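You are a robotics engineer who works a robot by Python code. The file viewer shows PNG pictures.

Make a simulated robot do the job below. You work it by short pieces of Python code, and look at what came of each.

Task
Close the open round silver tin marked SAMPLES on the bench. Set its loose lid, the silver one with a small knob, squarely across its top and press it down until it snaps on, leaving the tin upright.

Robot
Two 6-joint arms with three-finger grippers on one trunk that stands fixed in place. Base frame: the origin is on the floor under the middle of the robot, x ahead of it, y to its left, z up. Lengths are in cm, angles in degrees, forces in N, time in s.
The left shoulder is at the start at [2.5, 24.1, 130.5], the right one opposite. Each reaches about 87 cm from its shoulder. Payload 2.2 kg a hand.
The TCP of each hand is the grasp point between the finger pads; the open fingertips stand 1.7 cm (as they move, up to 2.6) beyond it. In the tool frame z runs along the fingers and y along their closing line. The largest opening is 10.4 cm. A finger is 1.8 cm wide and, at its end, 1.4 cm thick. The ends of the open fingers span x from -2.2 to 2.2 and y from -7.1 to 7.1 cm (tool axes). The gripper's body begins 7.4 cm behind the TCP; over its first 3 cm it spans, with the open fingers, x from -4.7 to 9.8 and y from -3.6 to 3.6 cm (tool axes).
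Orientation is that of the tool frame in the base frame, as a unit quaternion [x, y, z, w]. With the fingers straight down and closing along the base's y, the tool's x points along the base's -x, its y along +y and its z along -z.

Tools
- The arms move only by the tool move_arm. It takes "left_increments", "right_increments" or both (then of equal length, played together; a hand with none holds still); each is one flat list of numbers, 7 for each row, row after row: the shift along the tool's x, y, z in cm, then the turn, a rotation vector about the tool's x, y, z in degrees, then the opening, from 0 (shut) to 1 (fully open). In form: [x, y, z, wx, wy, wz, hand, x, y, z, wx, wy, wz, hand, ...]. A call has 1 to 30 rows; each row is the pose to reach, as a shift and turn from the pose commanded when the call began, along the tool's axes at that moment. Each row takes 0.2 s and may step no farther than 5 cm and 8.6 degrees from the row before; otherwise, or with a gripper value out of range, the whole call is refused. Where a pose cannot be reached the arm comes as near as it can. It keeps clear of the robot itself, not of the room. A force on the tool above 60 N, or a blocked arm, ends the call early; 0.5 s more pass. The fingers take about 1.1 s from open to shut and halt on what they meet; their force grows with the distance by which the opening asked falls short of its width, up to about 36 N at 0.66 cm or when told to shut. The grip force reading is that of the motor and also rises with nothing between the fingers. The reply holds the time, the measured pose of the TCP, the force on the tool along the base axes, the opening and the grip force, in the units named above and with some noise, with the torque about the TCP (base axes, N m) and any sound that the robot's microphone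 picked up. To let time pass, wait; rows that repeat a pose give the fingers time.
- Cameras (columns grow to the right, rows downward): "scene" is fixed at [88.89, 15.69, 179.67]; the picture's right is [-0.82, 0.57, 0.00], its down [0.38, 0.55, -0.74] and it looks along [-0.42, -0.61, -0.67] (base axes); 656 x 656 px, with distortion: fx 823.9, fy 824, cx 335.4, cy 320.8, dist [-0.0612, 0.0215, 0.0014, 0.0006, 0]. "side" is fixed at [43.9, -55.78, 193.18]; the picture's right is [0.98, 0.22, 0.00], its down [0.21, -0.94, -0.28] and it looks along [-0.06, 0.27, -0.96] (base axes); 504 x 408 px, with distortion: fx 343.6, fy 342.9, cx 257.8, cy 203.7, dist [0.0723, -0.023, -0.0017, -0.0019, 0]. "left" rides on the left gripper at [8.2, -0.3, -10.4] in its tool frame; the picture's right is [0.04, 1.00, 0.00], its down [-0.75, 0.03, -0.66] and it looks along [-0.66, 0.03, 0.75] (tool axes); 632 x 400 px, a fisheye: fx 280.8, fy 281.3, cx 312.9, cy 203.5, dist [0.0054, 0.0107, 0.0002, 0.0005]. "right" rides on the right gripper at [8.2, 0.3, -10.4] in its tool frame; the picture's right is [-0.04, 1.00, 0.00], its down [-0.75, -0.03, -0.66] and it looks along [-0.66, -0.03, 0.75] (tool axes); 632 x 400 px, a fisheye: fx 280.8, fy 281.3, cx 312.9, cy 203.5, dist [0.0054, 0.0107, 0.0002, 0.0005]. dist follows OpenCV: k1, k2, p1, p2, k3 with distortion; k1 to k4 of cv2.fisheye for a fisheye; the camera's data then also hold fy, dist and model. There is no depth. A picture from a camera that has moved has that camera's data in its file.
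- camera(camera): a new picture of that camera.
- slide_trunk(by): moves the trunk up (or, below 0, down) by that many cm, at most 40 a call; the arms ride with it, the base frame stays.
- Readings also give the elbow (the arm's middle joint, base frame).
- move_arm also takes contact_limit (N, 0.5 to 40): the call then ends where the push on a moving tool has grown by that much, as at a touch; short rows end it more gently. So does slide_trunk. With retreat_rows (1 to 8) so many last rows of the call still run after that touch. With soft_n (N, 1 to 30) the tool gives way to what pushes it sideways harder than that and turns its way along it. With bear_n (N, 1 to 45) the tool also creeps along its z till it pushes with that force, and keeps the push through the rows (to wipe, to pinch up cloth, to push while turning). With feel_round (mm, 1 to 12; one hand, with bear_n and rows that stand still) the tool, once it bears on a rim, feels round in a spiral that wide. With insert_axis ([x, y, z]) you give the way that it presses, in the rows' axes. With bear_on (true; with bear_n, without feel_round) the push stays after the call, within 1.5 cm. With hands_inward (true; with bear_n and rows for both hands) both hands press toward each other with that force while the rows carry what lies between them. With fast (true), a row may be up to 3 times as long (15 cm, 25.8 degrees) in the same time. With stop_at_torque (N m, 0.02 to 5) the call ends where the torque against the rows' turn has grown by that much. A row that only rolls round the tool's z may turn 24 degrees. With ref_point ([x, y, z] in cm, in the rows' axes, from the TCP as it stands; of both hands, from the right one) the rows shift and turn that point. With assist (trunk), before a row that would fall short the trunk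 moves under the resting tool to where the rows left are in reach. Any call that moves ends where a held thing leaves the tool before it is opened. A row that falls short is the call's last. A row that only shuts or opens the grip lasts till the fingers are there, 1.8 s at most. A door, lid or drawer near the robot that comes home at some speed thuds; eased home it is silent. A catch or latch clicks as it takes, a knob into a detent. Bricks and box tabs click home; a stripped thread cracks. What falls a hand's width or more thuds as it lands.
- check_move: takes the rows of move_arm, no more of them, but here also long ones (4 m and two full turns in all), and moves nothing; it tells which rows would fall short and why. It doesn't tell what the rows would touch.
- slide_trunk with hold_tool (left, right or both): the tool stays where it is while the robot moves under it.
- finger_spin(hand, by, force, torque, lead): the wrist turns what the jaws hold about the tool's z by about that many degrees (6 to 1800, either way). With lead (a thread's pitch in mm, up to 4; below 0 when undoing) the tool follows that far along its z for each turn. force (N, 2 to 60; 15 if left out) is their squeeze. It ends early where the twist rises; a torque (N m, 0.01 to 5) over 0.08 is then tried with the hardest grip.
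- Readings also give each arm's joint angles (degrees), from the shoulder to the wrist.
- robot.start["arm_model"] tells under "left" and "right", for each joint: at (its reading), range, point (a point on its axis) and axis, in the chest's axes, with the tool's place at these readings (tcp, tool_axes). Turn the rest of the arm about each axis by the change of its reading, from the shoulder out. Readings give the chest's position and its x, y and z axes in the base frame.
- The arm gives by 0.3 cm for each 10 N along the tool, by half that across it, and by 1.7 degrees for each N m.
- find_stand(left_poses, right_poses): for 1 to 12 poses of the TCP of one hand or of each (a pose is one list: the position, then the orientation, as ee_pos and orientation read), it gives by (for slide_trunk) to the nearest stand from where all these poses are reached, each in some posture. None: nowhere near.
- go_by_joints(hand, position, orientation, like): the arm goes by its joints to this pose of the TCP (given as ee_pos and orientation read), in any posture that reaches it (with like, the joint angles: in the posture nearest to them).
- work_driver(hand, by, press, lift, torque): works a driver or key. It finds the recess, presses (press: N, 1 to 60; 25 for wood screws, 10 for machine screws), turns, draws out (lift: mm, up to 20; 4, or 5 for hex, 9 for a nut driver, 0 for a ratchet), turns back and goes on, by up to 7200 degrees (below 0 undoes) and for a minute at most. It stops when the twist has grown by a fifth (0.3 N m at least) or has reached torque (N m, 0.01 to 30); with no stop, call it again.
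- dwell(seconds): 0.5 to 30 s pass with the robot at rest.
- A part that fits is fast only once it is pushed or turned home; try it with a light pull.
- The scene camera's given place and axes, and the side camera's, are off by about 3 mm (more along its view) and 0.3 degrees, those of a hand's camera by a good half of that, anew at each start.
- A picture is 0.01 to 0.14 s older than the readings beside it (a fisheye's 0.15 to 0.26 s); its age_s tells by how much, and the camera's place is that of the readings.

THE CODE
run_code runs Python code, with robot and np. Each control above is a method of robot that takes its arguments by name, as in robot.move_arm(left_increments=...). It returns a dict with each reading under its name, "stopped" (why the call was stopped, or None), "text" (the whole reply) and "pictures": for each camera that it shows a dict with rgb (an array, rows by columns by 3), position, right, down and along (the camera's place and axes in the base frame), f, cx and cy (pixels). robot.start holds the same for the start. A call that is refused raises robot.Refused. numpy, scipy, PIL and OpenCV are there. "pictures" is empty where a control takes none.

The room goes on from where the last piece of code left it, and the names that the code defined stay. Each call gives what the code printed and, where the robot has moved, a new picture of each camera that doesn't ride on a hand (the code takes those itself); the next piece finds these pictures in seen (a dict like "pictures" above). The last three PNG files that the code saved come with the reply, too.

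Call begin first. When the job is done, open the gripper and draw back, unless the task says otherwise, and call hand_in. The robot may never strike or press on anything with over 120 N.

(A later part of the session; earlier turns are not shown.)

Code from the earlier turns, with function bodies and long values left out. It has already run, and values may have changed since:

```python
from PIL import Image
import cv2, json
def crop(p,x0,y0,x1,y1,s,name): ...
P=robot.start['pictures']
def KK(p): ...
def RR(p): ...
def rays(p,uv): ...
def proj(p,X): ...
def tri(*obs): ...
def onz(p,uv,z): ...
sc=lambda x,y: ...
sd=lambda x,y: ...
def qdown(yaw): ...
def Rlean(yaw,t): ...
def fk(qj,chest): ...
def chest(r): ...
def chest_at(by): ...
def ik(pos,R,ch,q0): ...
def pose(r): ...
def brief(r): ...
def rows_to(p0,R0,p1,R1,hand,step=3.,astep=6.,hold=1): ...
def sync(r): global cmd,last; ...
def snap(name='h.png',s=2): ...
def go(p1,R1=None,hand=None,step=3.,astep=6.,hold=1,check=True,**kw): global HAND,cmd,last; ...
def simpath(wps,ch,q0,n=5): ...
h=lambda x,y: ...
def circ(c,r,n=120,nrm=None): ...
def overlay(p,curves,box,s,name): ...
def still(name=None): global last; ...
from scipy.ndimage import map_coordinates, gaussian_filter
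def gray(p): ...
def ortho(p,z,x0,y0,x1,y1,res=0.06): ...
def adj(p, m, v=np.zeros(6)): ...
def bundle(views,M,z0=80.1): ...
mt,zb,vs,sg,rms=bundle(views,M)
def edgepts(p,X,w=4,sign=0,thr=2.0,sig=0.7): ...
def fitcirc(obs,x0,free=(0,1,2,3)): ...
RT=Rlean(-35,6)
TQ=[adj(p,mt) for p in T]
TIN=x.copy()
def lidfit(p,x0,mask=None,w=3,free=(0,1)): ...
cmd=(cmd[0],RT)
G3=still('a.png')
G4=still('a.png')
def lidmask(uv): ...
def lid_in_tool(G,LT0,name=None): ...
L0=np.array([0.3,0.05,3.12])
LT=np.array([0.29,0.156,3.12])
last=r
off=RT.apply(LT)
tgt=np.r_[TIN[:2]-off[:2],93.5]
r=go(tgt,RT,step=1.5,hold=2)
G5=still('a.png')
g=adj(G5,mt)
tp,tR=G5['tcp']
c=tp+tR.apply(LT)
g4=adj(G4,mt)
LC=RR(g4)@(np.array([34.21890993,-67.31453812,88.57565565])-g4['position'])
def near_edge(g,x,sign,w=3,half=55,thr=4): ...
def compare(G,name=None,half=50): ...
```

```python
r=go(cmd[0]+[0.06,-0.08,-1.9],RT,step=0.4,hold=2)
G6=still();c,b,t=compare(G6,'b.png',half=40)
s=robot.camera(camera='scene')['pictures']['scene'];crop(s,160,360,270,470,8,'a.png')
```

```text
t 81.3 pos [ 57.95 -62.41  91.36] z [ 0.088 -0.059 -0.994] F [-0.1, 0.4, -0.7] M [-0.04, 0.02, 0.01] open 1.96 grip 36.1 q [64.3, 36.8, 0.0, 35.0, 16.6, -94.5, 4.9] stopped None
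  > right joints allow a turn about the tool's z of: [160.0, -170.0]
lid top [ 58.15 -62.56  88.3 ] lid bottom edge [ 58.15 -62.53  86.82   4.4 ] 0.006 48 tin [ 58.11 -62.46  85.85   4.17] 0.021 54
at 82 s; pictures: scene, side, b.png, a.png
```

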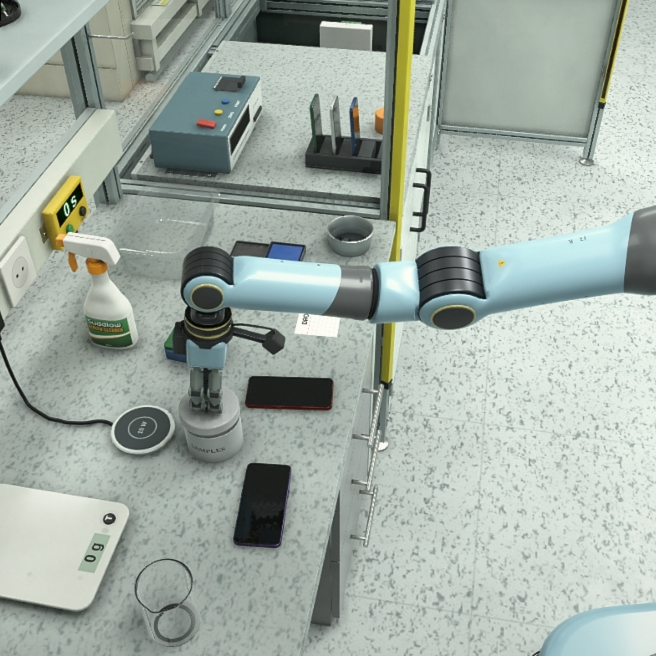

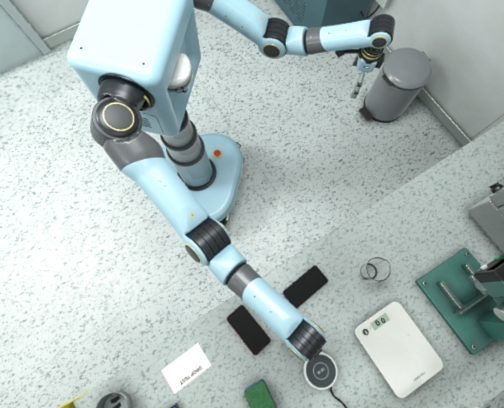

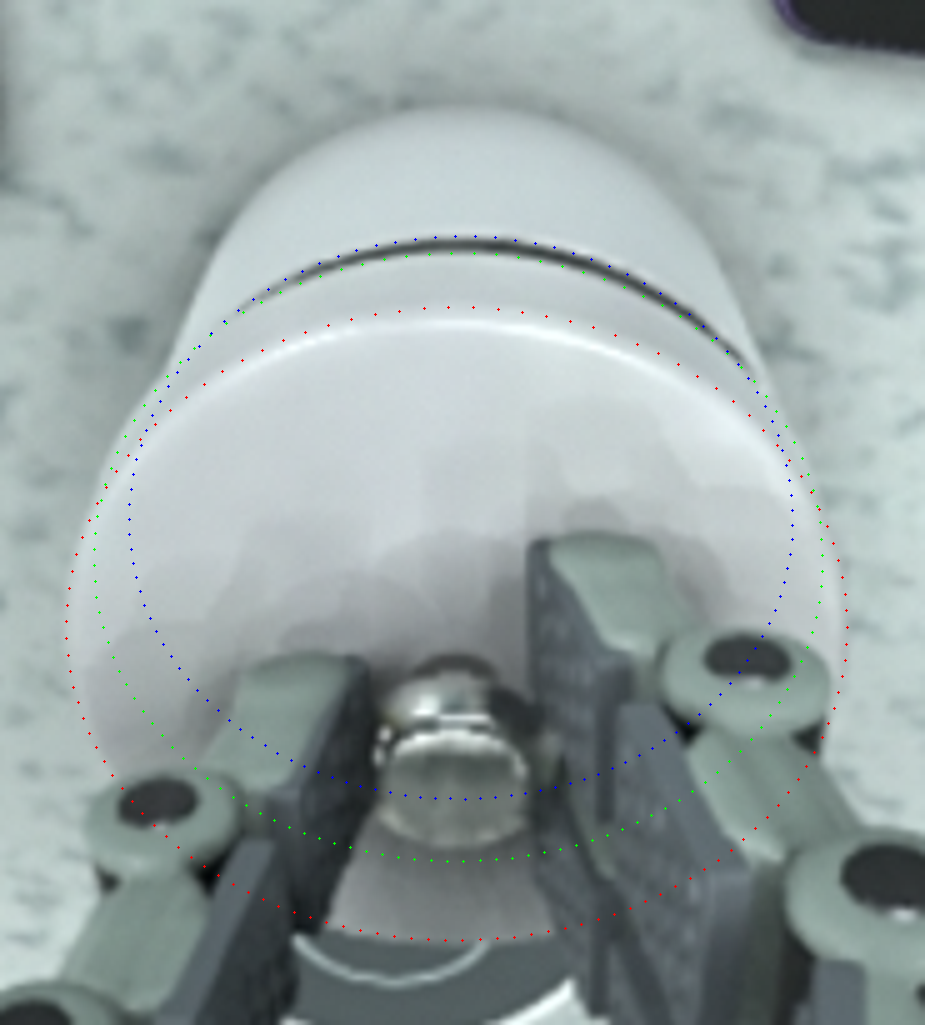

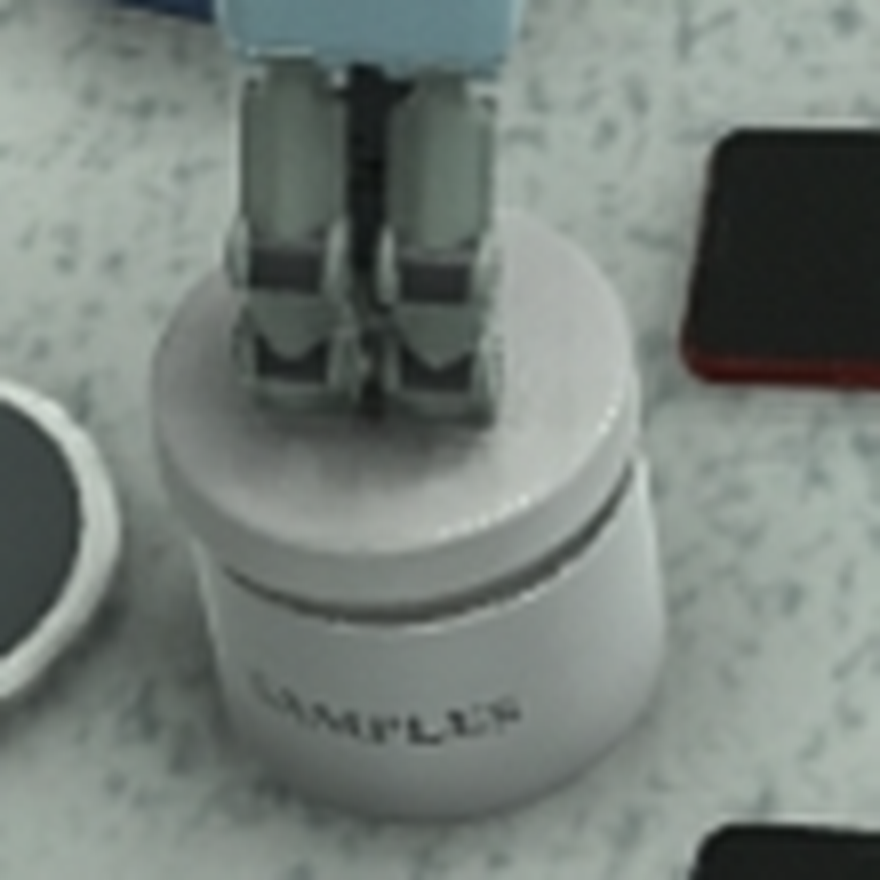

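```python
def sliver(g,t):
    d=np.array(g['position'])[:2]-t[:2];a0=np.arctan2(d[1],d[0]);G=gray(g)
    th=np.radians(np.arange(-85,86,5));rs=np.arange(3.3,4.7,.02);out=[]
    for a in th:
        X=np.c_[t[0]+rs*np.cos(a0+a),t[1]+rs*np.sin(a0+a),np.full(len(rs),t[2])]
        v=map_coordinates(G,proj(g,X)[:,::-1].T,order=1);base=min(v[:8].mean(),v[-25:].max())
        out.append(np.clip(base-v,0,None)[:55].sum()*.02/base)
    out=np.array(out);w=np.clip(out-0.02,0,None)
    par=np.linalg.norm(d)/(g['position'][2]-t[2])
    ang=(w*th).sum()/w.sum()
    print(out.round(2));print('centre angle',np.degrees(ang).round(1),'parallax/cm gap',par.round(2),'tangent',np.round([-np.sin(a0),np.cos(a0)],2))
sliver(adj(G6,mt),TIN)
xs=np.array([57.67,-62.12,86.4,4.17])
for it in range(3):
    e=edgepts(P['scene'],circ(xs[:3],xs[3]),w=2.5,sign=1);xs,err=fitcirc([(P['scene'],e[~np.isnan(e[:,0])])],xs,(0,1,3))
print(xs,err);sliver(s,xs)
```

```text
[0.   0.   0.   0.   0.01 0.01 0.01 0.06 0.08 0.1  0.11 0.14 0.13 0.12
 0.11 0.1  0.11 0.1  0.1  0.08 0.07 0.09 0.08 0.05 0.04 0.04 0.03 0.04
 0.03 0.01 0.   0.   0.   0.   0.  ]
centre angle -10.3 parallax/cm gap 0.63 tangent [-0.6 -0.8]
[ 57.55184317 -62.26516625  86.4          4.13392897] 0.021191265085259037
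[0.05 0.05 0.07 0.16 0.06 0.05 0.09 0.08 0.1  0.1  0.13 0.14 0.16 0.19
 0.21 0.23 0.22 0.21 0.21 0.19 0.19 0.21 0.22 0.23 0.19 0.21 0.18 0.16
 0.15 0.1  0.06 0.04 0.03 0.01 0.02]
centre angle 1.6 parallax/cm gap 0.9 tangent [-0.93  0.37]
at 82 s; pictures: none, as the robot has not moved
```

```python
r=go(cmd[0]+[0.045,0.06,-0.2],RT,hold=2)
pc=cmd[0].copy()
r=go(pc+[0,0,-2.5],RT,step=0.1,contact_limit=4)
G7=still('c.png');brief(last);print(pc)
overlay(adj(G7,mt),[],(220,20,405,225),5,'b.png')
s=robot.camera(camera='scene')['pictures']['scene'];crop(s,160,360,270,470,8,'a.png')
```

```text
t 82.6 pos [ 57.99 -62.45  91.31] z [ 0.087 -0.057 -0.995] F [0.2, -0.2, -0.6] M [-0.01, 0.01, -0.03] open 1.96 grip 36.1 q [64.6, 36.7, 0.0, 34.5, 16.4, -94.3, 4.8] stopped None
  > right joints allow a turn about the tool's z of: [160.0, -170.0]
t 85.0 pos [ 58.02 -62.45  90.74] z [ 0.087 -0.057 -0.995] F [0.5, 0.1, -1.0] M [0.02, -0.01, 0.0] open 1.96 grip 35.2 q [64.3, 36.5, 0.0, 33.9, 16.5, -93.4, 4.9] stopped stopped in row 10 (right hand): the force on the tool changed by as much as was asked; the commanded pose now lies on the row's line, as far along as the tool got
  > right joints allow a turn about the tool's z of: [160.0, -170.0]
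  > stopped in row 10 (right hand): the force on the tool changed by as much as was asked; the commanded pose now lies on the row's line, as far along as the tool got
t 85.6 pos [ 58.01 -62.46  90.73] z [ 0.087 -0.057 -0.995] F [0.6, 0.5, -1.0] M [0.0, 0.03, 0.03] open 1.96 grip 35.5 q [64.3, 36.5, 0.0, 33.9, 16.5, -93.4, 4.9] stopped None
[ 58.07147333 -62.57246241  91.4       ]
at 86 s; pictures: scene, side, c.png, b.png, a.png
```

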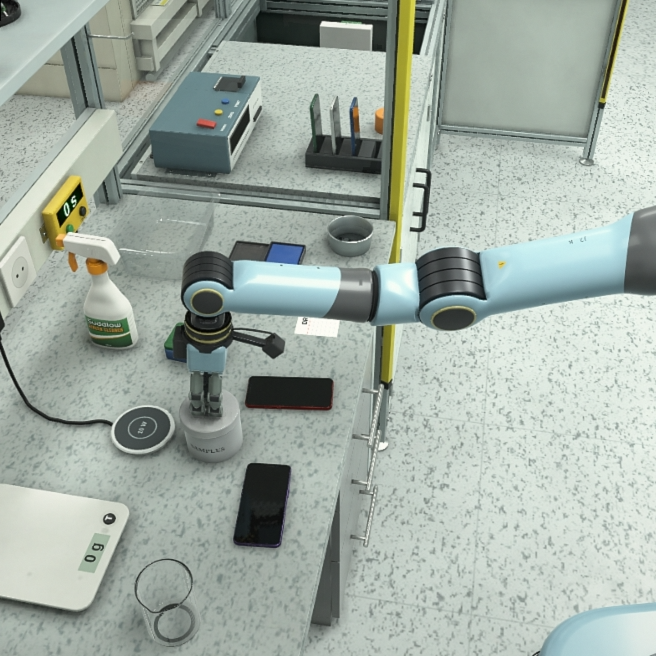

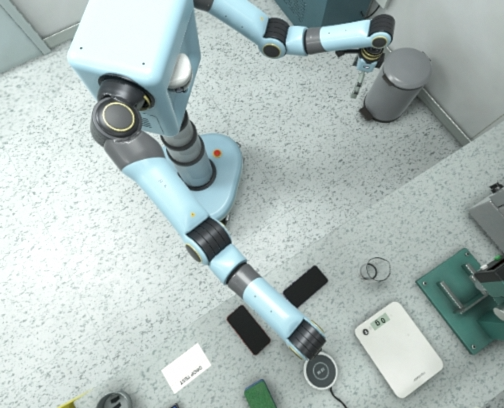

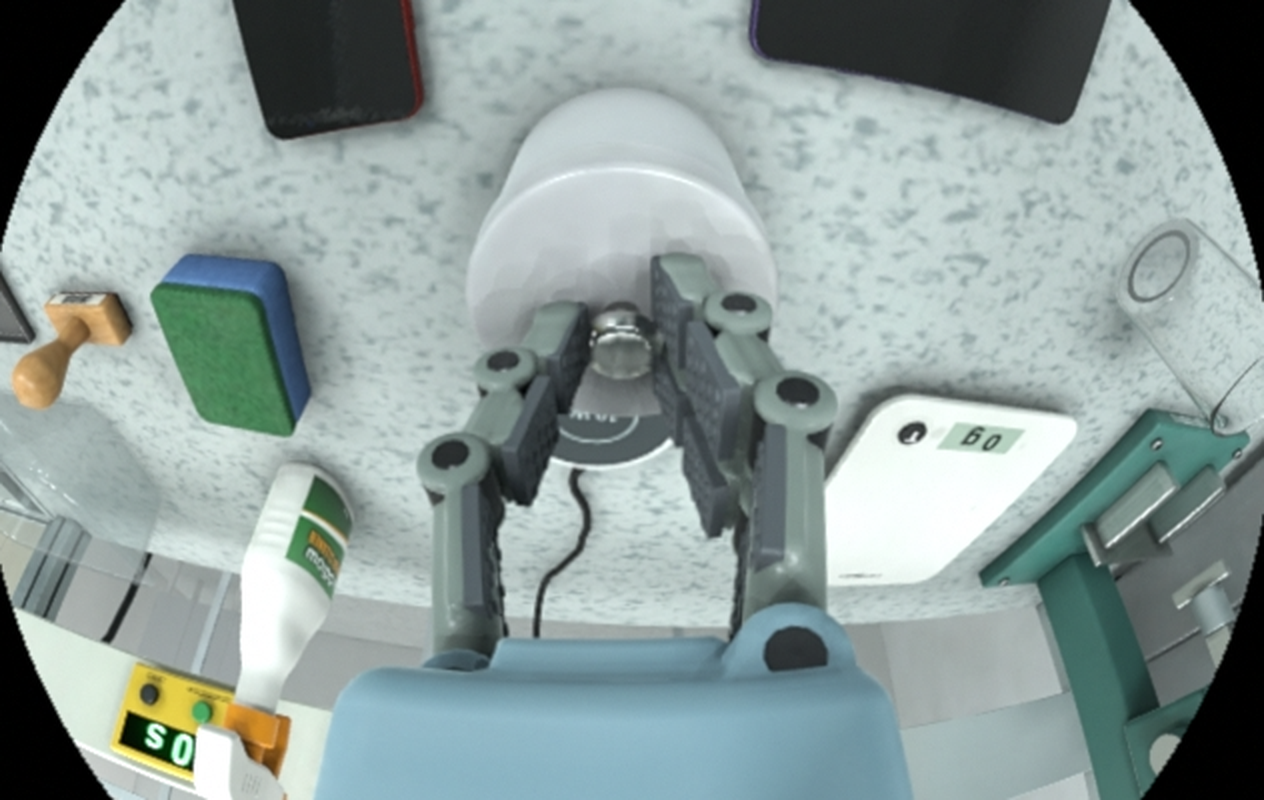

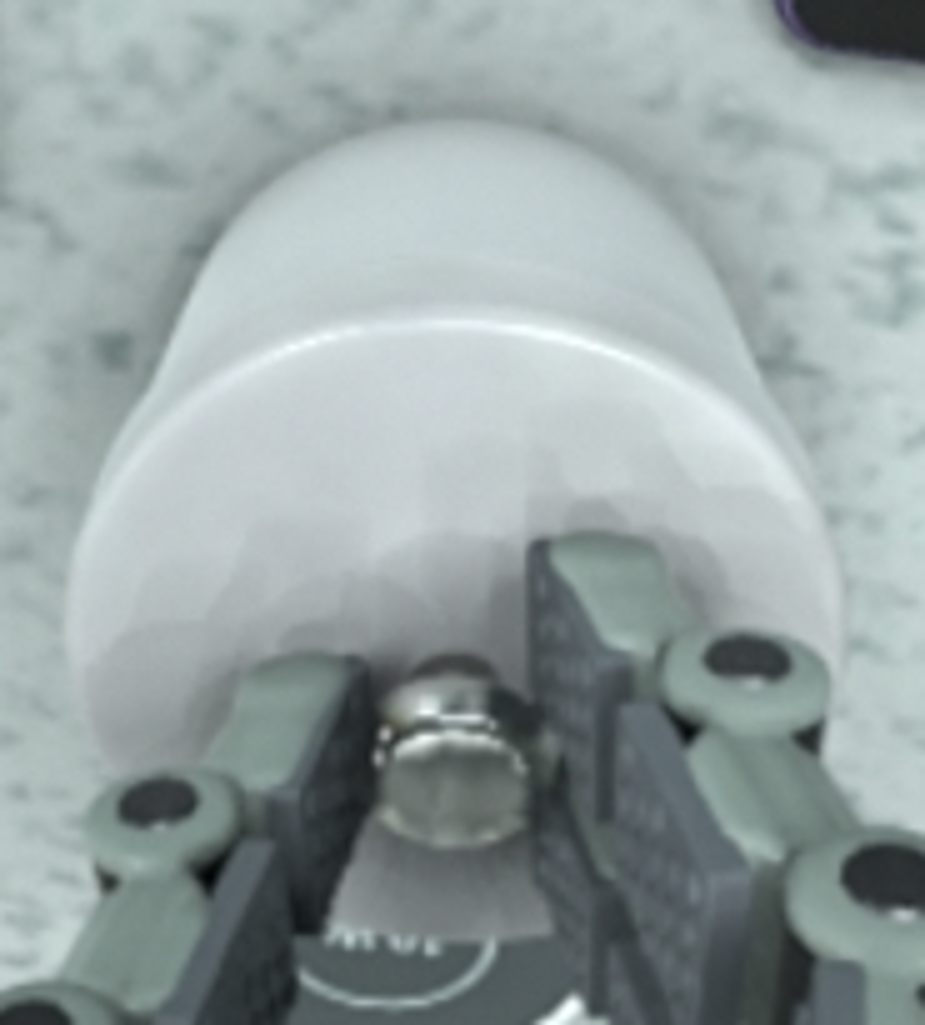

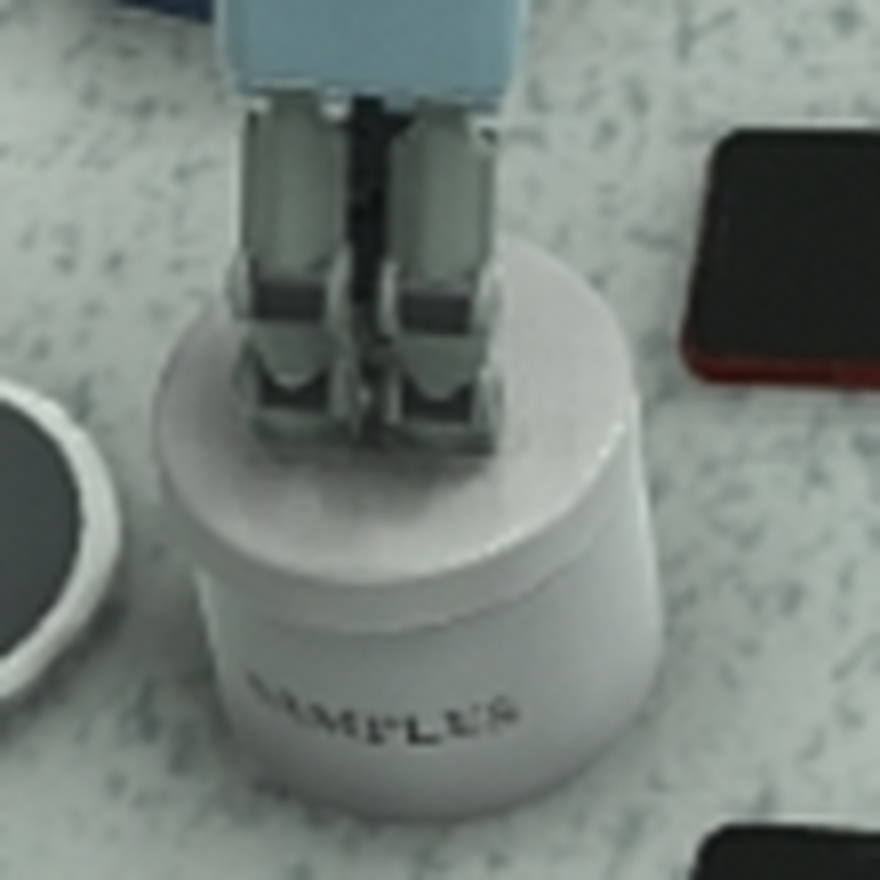

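```python
sP=s
zt_=xs[2]
overlay(P['scene'],[circ(xs[:3],4.26,80),circ([xs[0],xs[1],zt_-5.75],4.26,80)],(170,380,260,470),10,'a.png')
overlay(sP,[circ([xs[0],xs[1],zt_+1.62],4.38,80),circ([xs[0],xs[1],zt_+0.15],4.38,80),circ([xs[0],xs[1],zt_-5.75],4.26,80)],(170,380,260,470),10,'b.png')
x=np.array([xs[0],xs[1],zt_+1.62,4.38])
```

```text
at 86 s; pictures: a.png, b.png
```

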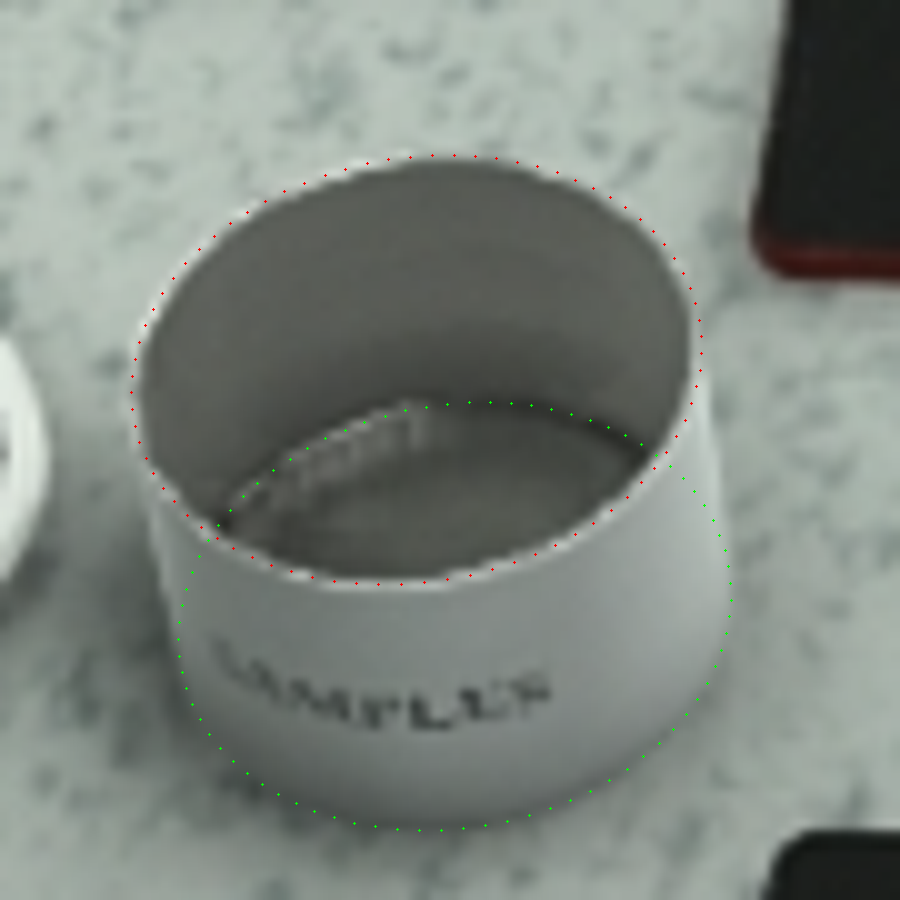

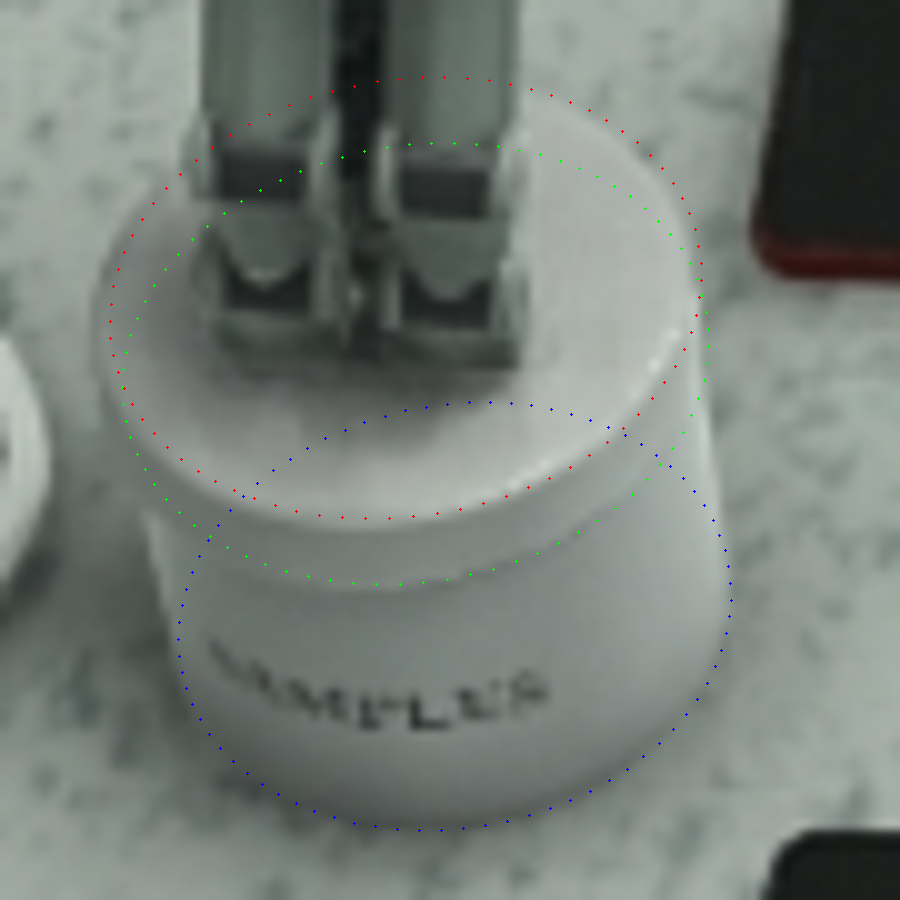

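```python
def scene_avg(n=4):
    ps=[robot.camera(camera='scene')['pictures']['scene'] for _ in range(n)]
    p=dict(ps[0]);p['rgb']=np.mean([q['rgb'] for q in ps],0).round().astype('uint8');return p
cmd=(np.array([pc[0],pc[1],cmd[0][2]]),RT)
rad=np.array([0.82,-0.57,0])
r=go(cmd[0]+[0,0,0.35],RT,hold=1)
r=go(cmd[0]-0.17*rad,RT,hold=3)
s=scene_avg();tp=pose(last)[0];dz=tp[2]-90.73
overlay(s,[circ([xs[0],xs[1],zt_+1.55+dz],4.42,80),circ([xs[0],xs[1],zt_-5.75],4.26,80)],(170,380,260,470),10,'b.png')
G8=still();overlay(adj(G8,mt),[],(220,20,405,225),5,'a.png')
```

```text
t 86.2 pos [ 58.09 -62.55  91.09] z [ 0.088 -0.059 -0.994] F [0.0, 1.0, -0.1] M [0.03, -0.05, -0.04] open 1.96 grip 35.6 q [64.7, 36.5, 0.0, 33.9, 16.3, -93.7, 4.8] stopped None
  > right joints allow a turn about the tool's z of: [160.0, -170.0]
t 87.0 pos [ 57.97 -62.37  91.13] z [ 0.087 -0.057 -0.995] F [-0.8, -0.3, -0.7] M [0.0, 0.0, -0.02] open 1.96 grip 36.6 q [63.9, 36.7, 0.0, 35.3, 16.8, -94.4, 5.2] stopped None
  > right joints allow a turn about the tool's z of: [160.0, -170.0]
at 88 s; pictures: scene, side, b.png, a.png
```

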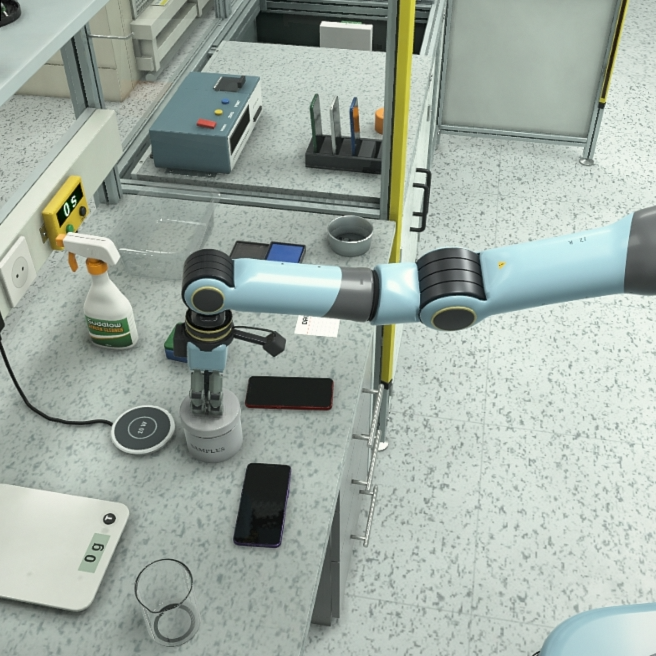

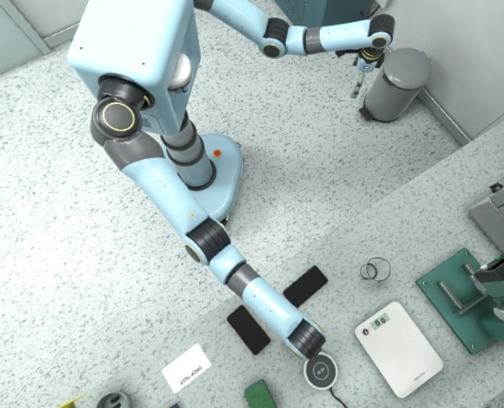

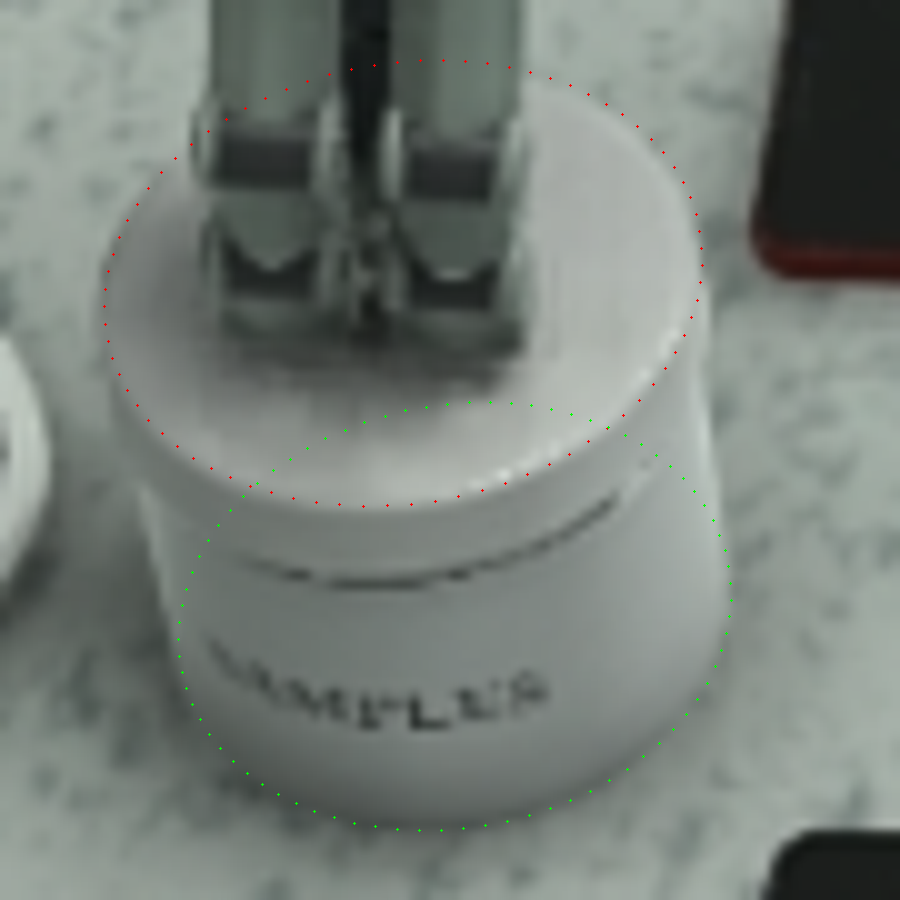

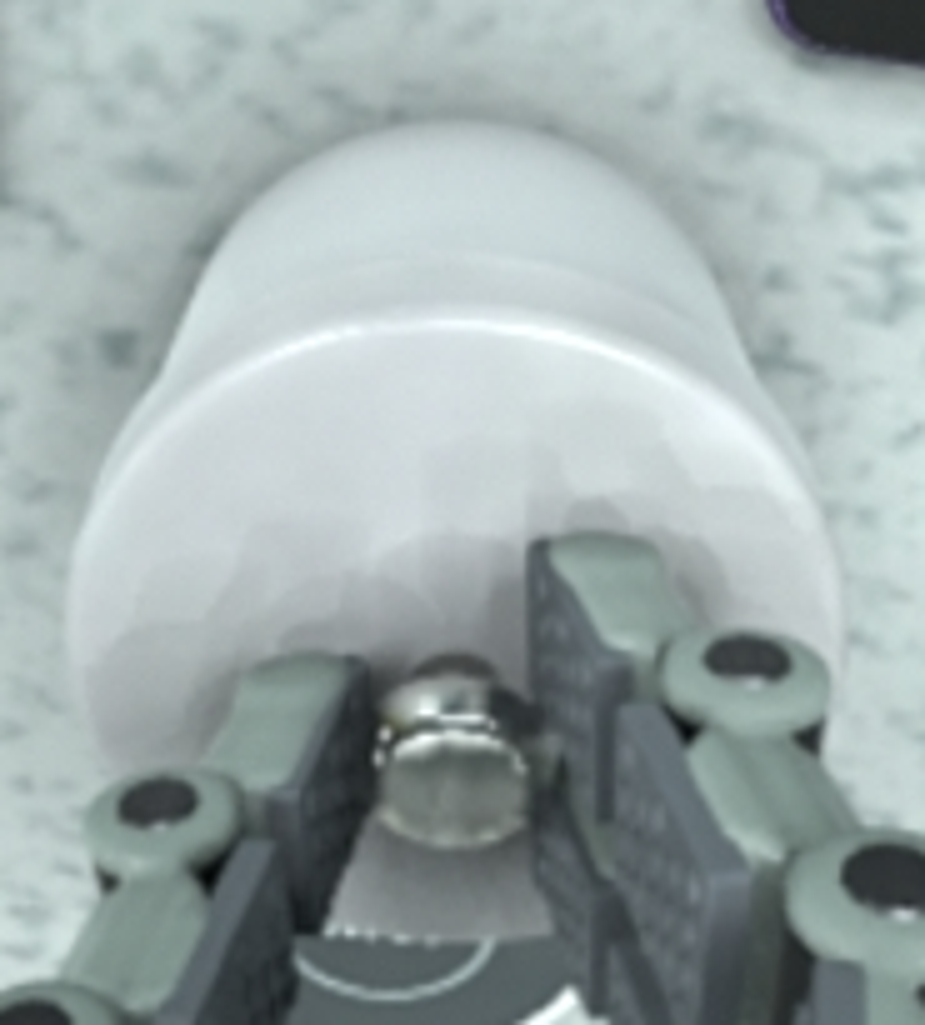

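```python
pc=cmd[0].copy()
r=go(pc+[0,0,-2.0],RT,step=0.08,contact_limit=6)
last=robot.dwell(seconds=0.6);brief(last)
s=scene_avg();tp=pose(last)[0];dz=tp[2]-90.73
overlay(s,[circ([xs[0],xs[1],zt_+1.55+dz],4.42,80),circ([xs[0],xs[1],zt_-5.75],4.26,80)],(170,380,260,470),10,'b.png')
```

```text
t 93.2 pos [ 57.84 -62.43  89.22] z [ 0.086 -0.065 -0.994] F [0.4, -0.1, 1.1] M [-0.11, -0.04, 0.02] open 1.96 grip 35.5 q [62.9, 36.3, 0.0, 33.7, 16.9, -91.8, 5.0] stopped None
  > right joints allow a turn about the tool's z of: [160.0, -170.0]
t 93.8 pos [ 57.84 -62.43  89.22] z [ 0.086 -0.065 -0.994] F [0.2, -0.7, 3.5] M [-0.08, -0.01, 0.0] open 1.96 grip 35.4 q [62.9, 36.3, 0.0, 33.7, 16.9, -91.8, 5.0] stopped None
  > heard: snap
at 94 s; pictures: scene, side, b.png
```

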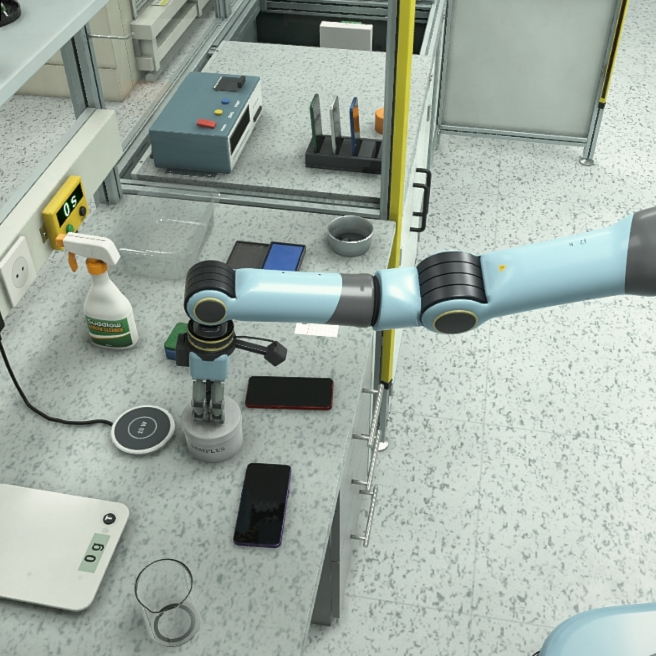

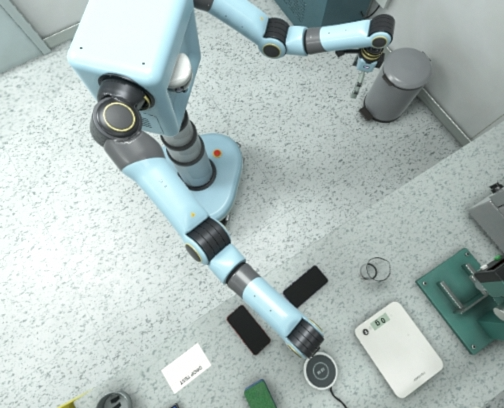

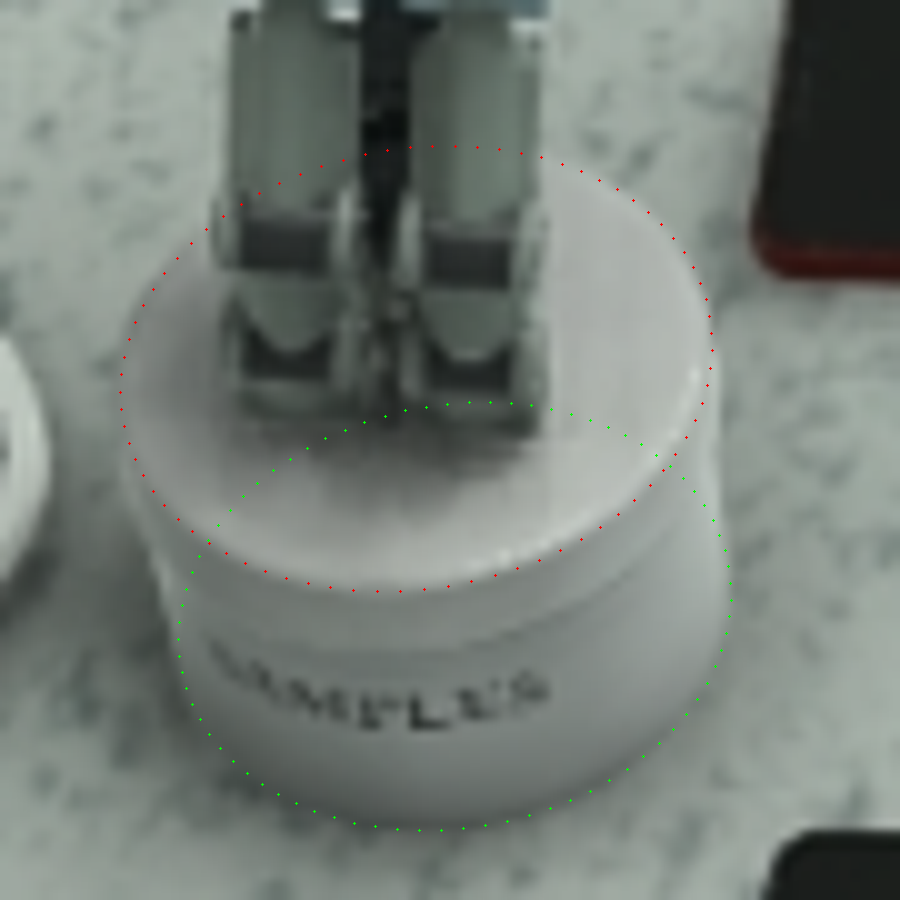

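```python
r=go(cmd[0]+[0,0,-0.7],RT,step=0.06,contact_limit=13)
last=robot.dwell(seconds=0.8);brief(last)
G9=still();overlay(adj(G9,mt),[],(220,20,405,225),5,'a.png')
```

```text
t 96.9 pos [ 57.92 -62.41  89.39] z [ 0.086 -0.065 -0.994] F [0.5, 0.3, 3.8] M [-0.03, 0.02, 0.01] open 1.96 grip 35.6 q [63.8, 36.2, 0.0, 32.2, 16.4, -91.2, 4.7] stopped stopped in row 13 (right hand): the force on the tool changed by as much as was asked; the commanded pose now lies on the row's line, as far along as the tool got
  > right joints allow a turn about the tool's z of: [160.0, -170.0]
  > stopped in row 13 (right hand): the force on the tool changed by as much as was asked; the commanded pose now lies on the row's line, as far along as the tool got
t 97.7 pos [ 57.92 -62.41  89.39] z [ 0.086 -0.065 -0.994] F [0.4, 0.5, 4.3] M [0.0, 0.0, -0.01] open 1.96 grip 35.9 q [63.8, 36.2, 0.0, 32.2, 16.4, -91.2, 4.7] stopped None
at 98 s; pictures: scene, side, a.png
```

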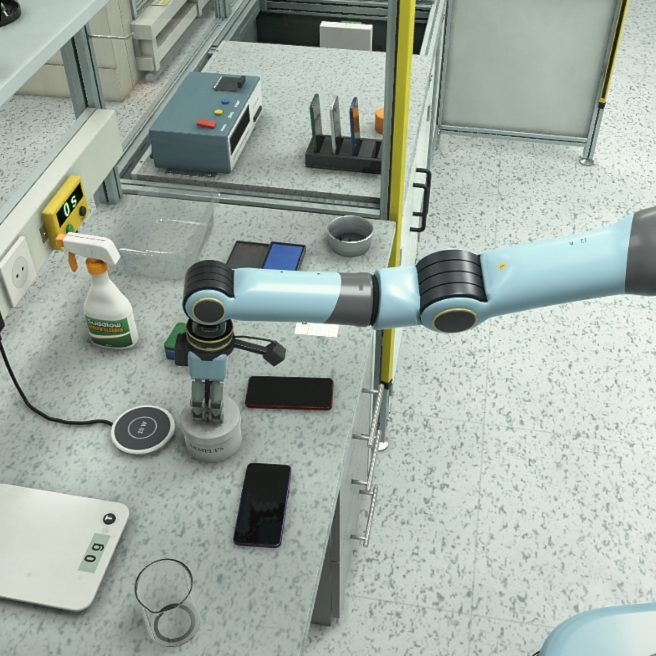

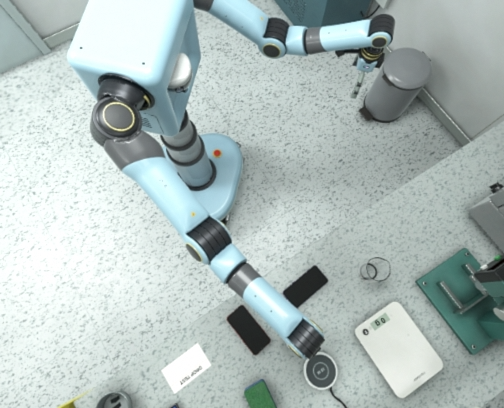

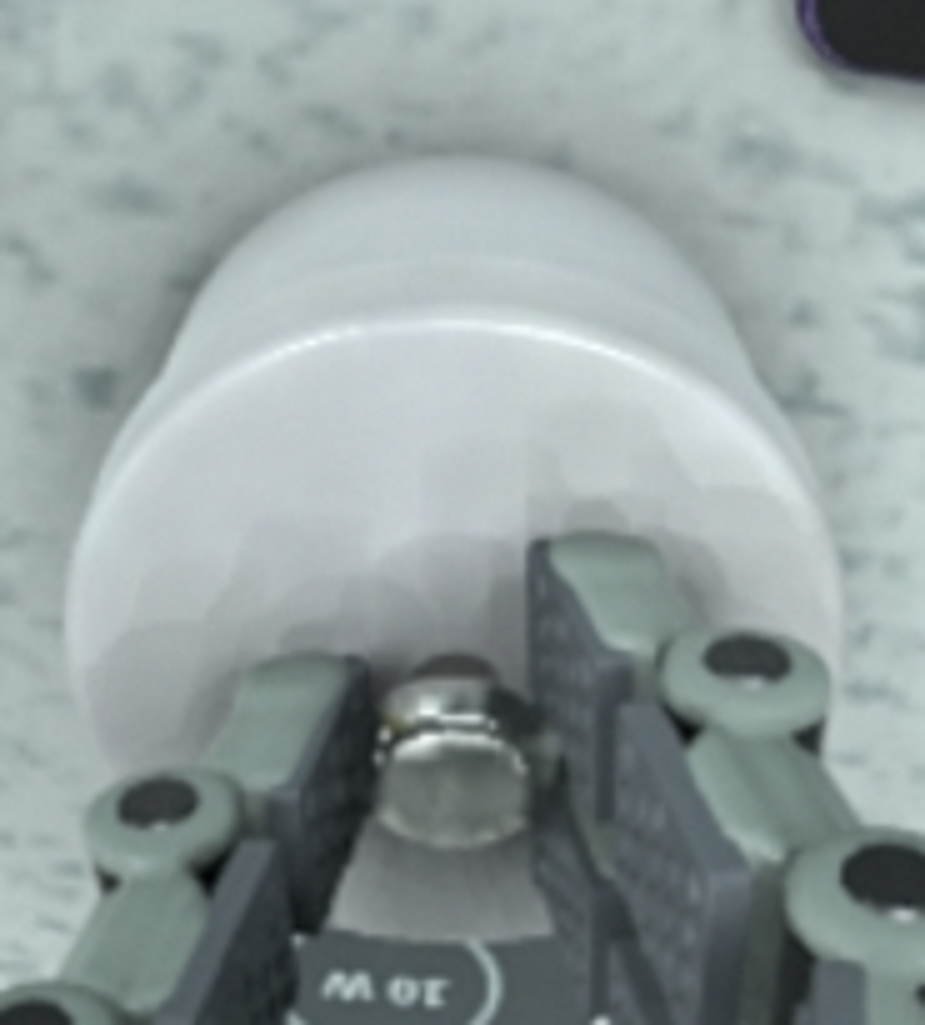

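```python
cmd=(cmd[0],RT);p_seat=cmd[0].copy()
s0=scene_avg()
r=go(p_seat+[0,0,0.6],RT,step=0.1,hold=2)
s1=scene_avg()
G10=still();brief(last)
r=go(p_seat+[0,0,-0.4],RT,step=0.06,contact_limit=5)
last=robot.dwell(seconds=0.6);brief(last)
s2=scene_avg()
Image.fromarray(np.hstack([np.array(Image.fromarray(q['rgb']).crop((175,385,255,470)).resize((480,510),Image.BICUBIC)) for q in (s0,s1,s2)])).save('a.png')
def shift(a,b,box):
    x0,y0,x1,y1=box;A=gray(a).astype('float32');B=gray(b).astype('float32')
    W=np.array([[1,0,x0],[0,1,y0]],'float32')
    _,W=cv2.findTransformECC(A[y0:y1,x0:x1],B,W,cv2.MOTION_TRANSLATION,(3,100,1e-5),None,1);return (W[:,2]-[x0,y0]).round(2)
print('label shift lifted',shift(s0,s1,(193,446,226,455)),'set back',shift(s0,s2,(193,446,226,455)))
```

```text
t 100.0 pos [ 58.05 -62.53  89.7 ] z [ 0.086 -0.061 -0.994] F [0.0, -0.1, -0.7] M [-0.02, 0.01, -0.01] open 1.96 grip 36.4 q [64.2, 36.3, 0.0, 32.4, 16.4, -91.7, 4.6] stopped None
  > right joints allow a turn about the tool's z of: [160.0, -170.0]
  > heard: pop
t 100.6 pos [ 58.05 -62.52  89.7 ] z [ 0.086 -0.061 -0.994] F [0.1, 0.5, -0.4] M [0.0, -0.01, -0.02] open 1.96 grip 35.6 q [64.1, 36.3, 0.0, 32.4, 16.4, -91.7, 4.6] stopped None
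t 104.0 pos [ 57.97 -62.44  89.2 ] z [ 0.084 -0.066 -0.994] F [-0.1, 0.3, 2.1] M [-0.11, 0.01, -0.01] open 1.96 grip 35.6 q [63.4, 36.2, 0.0, 32.9, 16.6, -91.4, 4.8] stopped stopped in row 15 (right hand): the force on the tool changed by as much as was asked; the commanded pose now lies on the row's line, as far along as the tool got
  > right joints allow a turn about the tool's z of: [160.0, -170.0]
  > stopped in row 15 (right hand): the force on the tool changed by as much as was asked; the commanded pose now lies on the row's line, as far along as the tool got
t 104.6 pos [ 57.97 -62.44  89.2 ] z [ 0.084 -0.066 -0.994] F [0.5, -1.2, 2.4] M [-0.15, 0.0, 0.0] open 1.96 grip 36.0 q [63.4, 36.2, 0.0, 32.9, 16.6, -91.5, 4.8] stopped None
label shift lifted [ 0.15 -0.37] set back [ 0.22 -0.37]
at 105 s; pictures: scene, side, a.png
```

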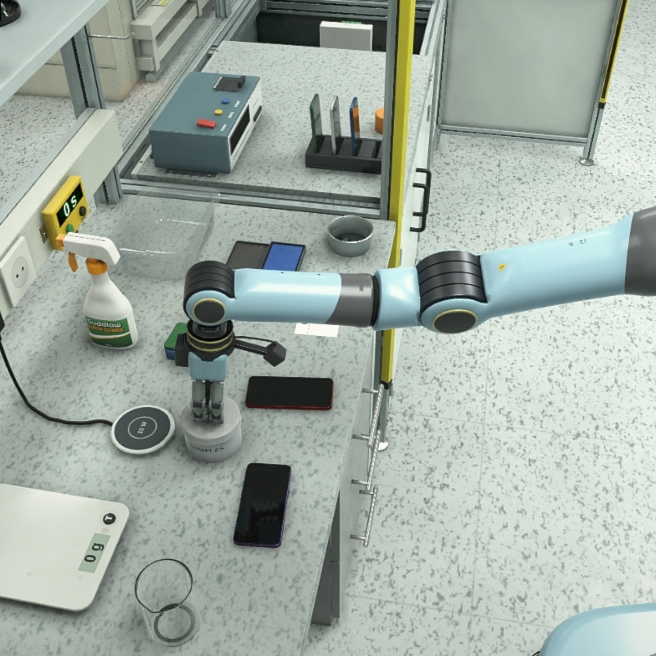

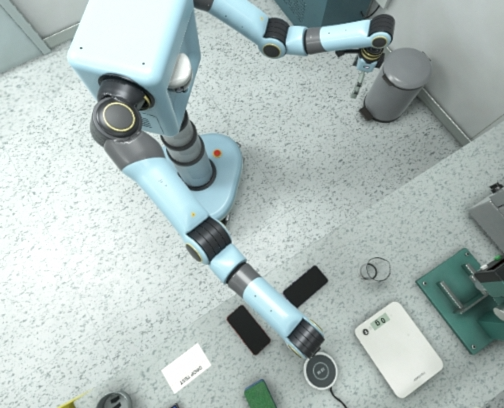

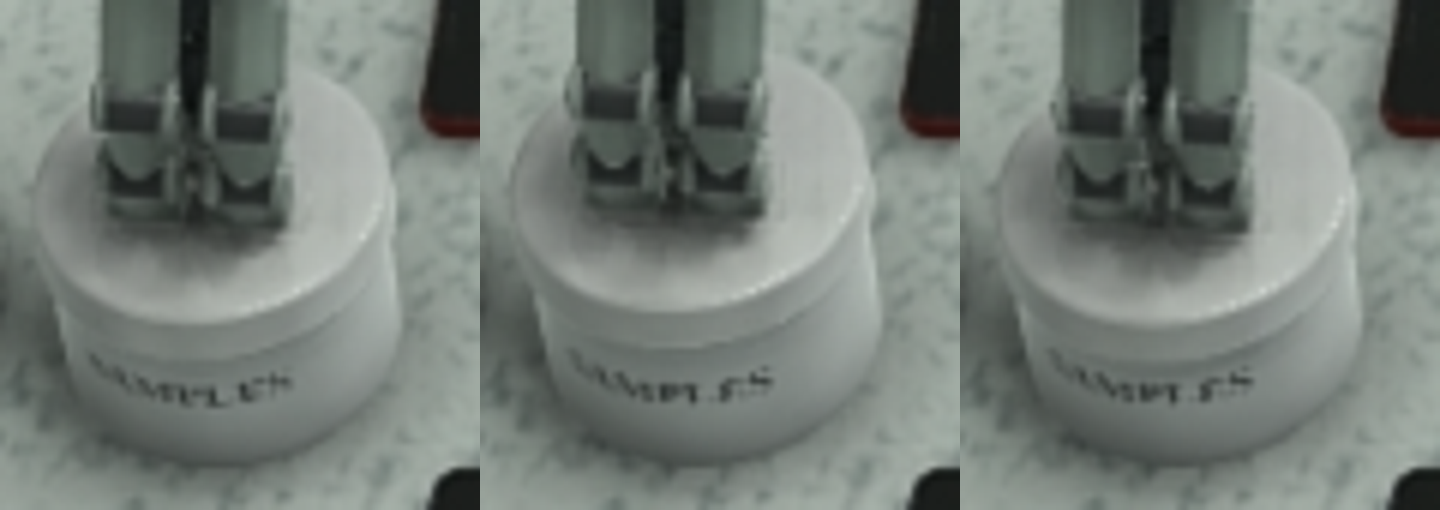

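```python
cmd=(cmd[0],RT)
for k in range(6):
    r=go(cmd[0]+[0,0,-0.12],RT,hold=2,check=False)
    last=robot.dwell(seconds=0.8);brief(last)
    if last['right_contact_force'][2]>18: break
```

```text
t 105.3 pos [ 57.94 -62.45  89.2 ] z [ 0.087 -0.063 -0.994] F [0.8, -0.3, 3.7] M [-0.11, 0.08, 0.01] open 1.96 grip 35.7 q [63.3, 36.2, 0.0, 33.0, 16.6, -91.5, 4.8] stopped None
  > right joints allow a turn about the tool's z of: [160.0, -170.0]
t 106.1 pos [ 57.93 -62.45  89.2 ] z [ 0.087 -0.063 -0.994] F [1.4, 0.1, 3.2] M [-0.12, 0.04, 0.06] open 1.96 grip 35.9 q [63.3, 36.2, 0.0, 33.0, 16.7, -91.5, 4.8] stopped None
t 106.8 pos [ 57.86 -62.43  89.23] z [ 0.084 -0.064 -0.994] F [0.7, -0.7, 5.2] M [-0.14, 0.09, -0.01] open 1.96 grip 36.3 q [63.2, 36.2, 0.0, 33.1, 16.6, -91.5, 4.8] stopped None
  > right joints allow a turn about the tool's z of: [160.0, -170.0]
t 107.6 pos [ 57.86 -62.43  89.23] z [ 0.086 -0.067 -0.994] F [1.2, -0.9, 5.8] M [-0.14, 0.08, 0.04] open 1.96 grip 35.4 q [63.2, 36.2, 0.0, 33.1, 16.6, -91.5, 4.8] stopped None
t 108.3 pos [ 57.85 -62.42  89.23] z [ 0.088 -0.065 -0.994] F [1.0, 0.1, 9.5] M [-0.11, 0.05, 0.0] open 1.96 grip 36.0 q [63.2, 36.3, 0.0, 33.1, 16.7, -91.4, 4.8] stopped None
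  > right joints allow a turn about the tool's z of: [160.0, -170.0]
t 109.1 pos [ 57.85 -62.42  89.23] z [ 0.086 -0.065 -0.994] F [1.1, -0.3, 8.1] M [-0.1, 0.02, -0.05] open 1.96 grip 36.2 q [63.1, 36.3, 0.0, 33.2, 16.8, -91.5, 4.8] stopped None
t 109.8 pos [ 57.86 -62.43  89.23] z [ 0.084 -0.064 -0.994] F [0.1, 0.2, 8.7] M [-0.07, 0.07, 0.03] open 1.96 grip 36.1 q [63.5, 36.2, 0.0, 32.6, 16.6, -91.2, 4.7] stopped None
  > right joints allow a turn about the tool's z of: [160.0, -170.0]
t 110.6 pos [ 57.86 -62.43  89.23] z [ 0.084 -0.064 -0.994] F [-2.0, 0.6, 9.5] M [-0.07, 0.06, 0.03] open 1.96 grip 35.5 q [63.5, 36.2, 0.0, 32.6, 16.6, -91.2, 4.7] stopped None
t 111.3 pos [ 57.86 -62.43  89.23] z [ 0.084 -0.064 -0.994] F [-2.0, 2.0, 11.5] M [-0.06, 0.08, 0.05] open 1.96 grip 35.9 q [63.6, 36.2, 0.0, 32.2, 16.5, -91.0, 4.6] stopped None
  > right joints allow a turn about the tool's z of: [160.0, -170.0]
t 112.1 pos [ 57.86 -62.43  89.23] z [ 0.086 -0.065 -0.994] F [-2.1, 0.4, 13.1] M [-0.05, 0.08, 0.0] open 1.96 grip 35.7 q [63.6, 36.2, 0.0, 32.2, 16.5, -91.0, 4.7] stopped None
t 112.8 pos [ 57.86 -62.43  89.23] z [ 0.086 -0.065 -0.994] F [-1.7, 0.2, 13.9] M [-0.06, 0.06, 0.02] open 1.96 grip 35.7 q [63.7, 36.2, 0.0, 32.1, 16.4, -90.9, 4.6] stopped None
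  > right joints allow a turn about the tool's z of: [160.0, -170.0]
t 113.6 pos [ 57.87 -62.43  89.23] z [ 0.086 -0.065 -0.994] F [-2.0, 0.2, 13.8] M [-0.06, 0.07, -0.01] open 1.96 grip 35.5 q [63.7, 36.2, 0.0, 32.1, 16.4, -90.9, 4.6] stopped None
at 114 s; pictures: scene, side
```

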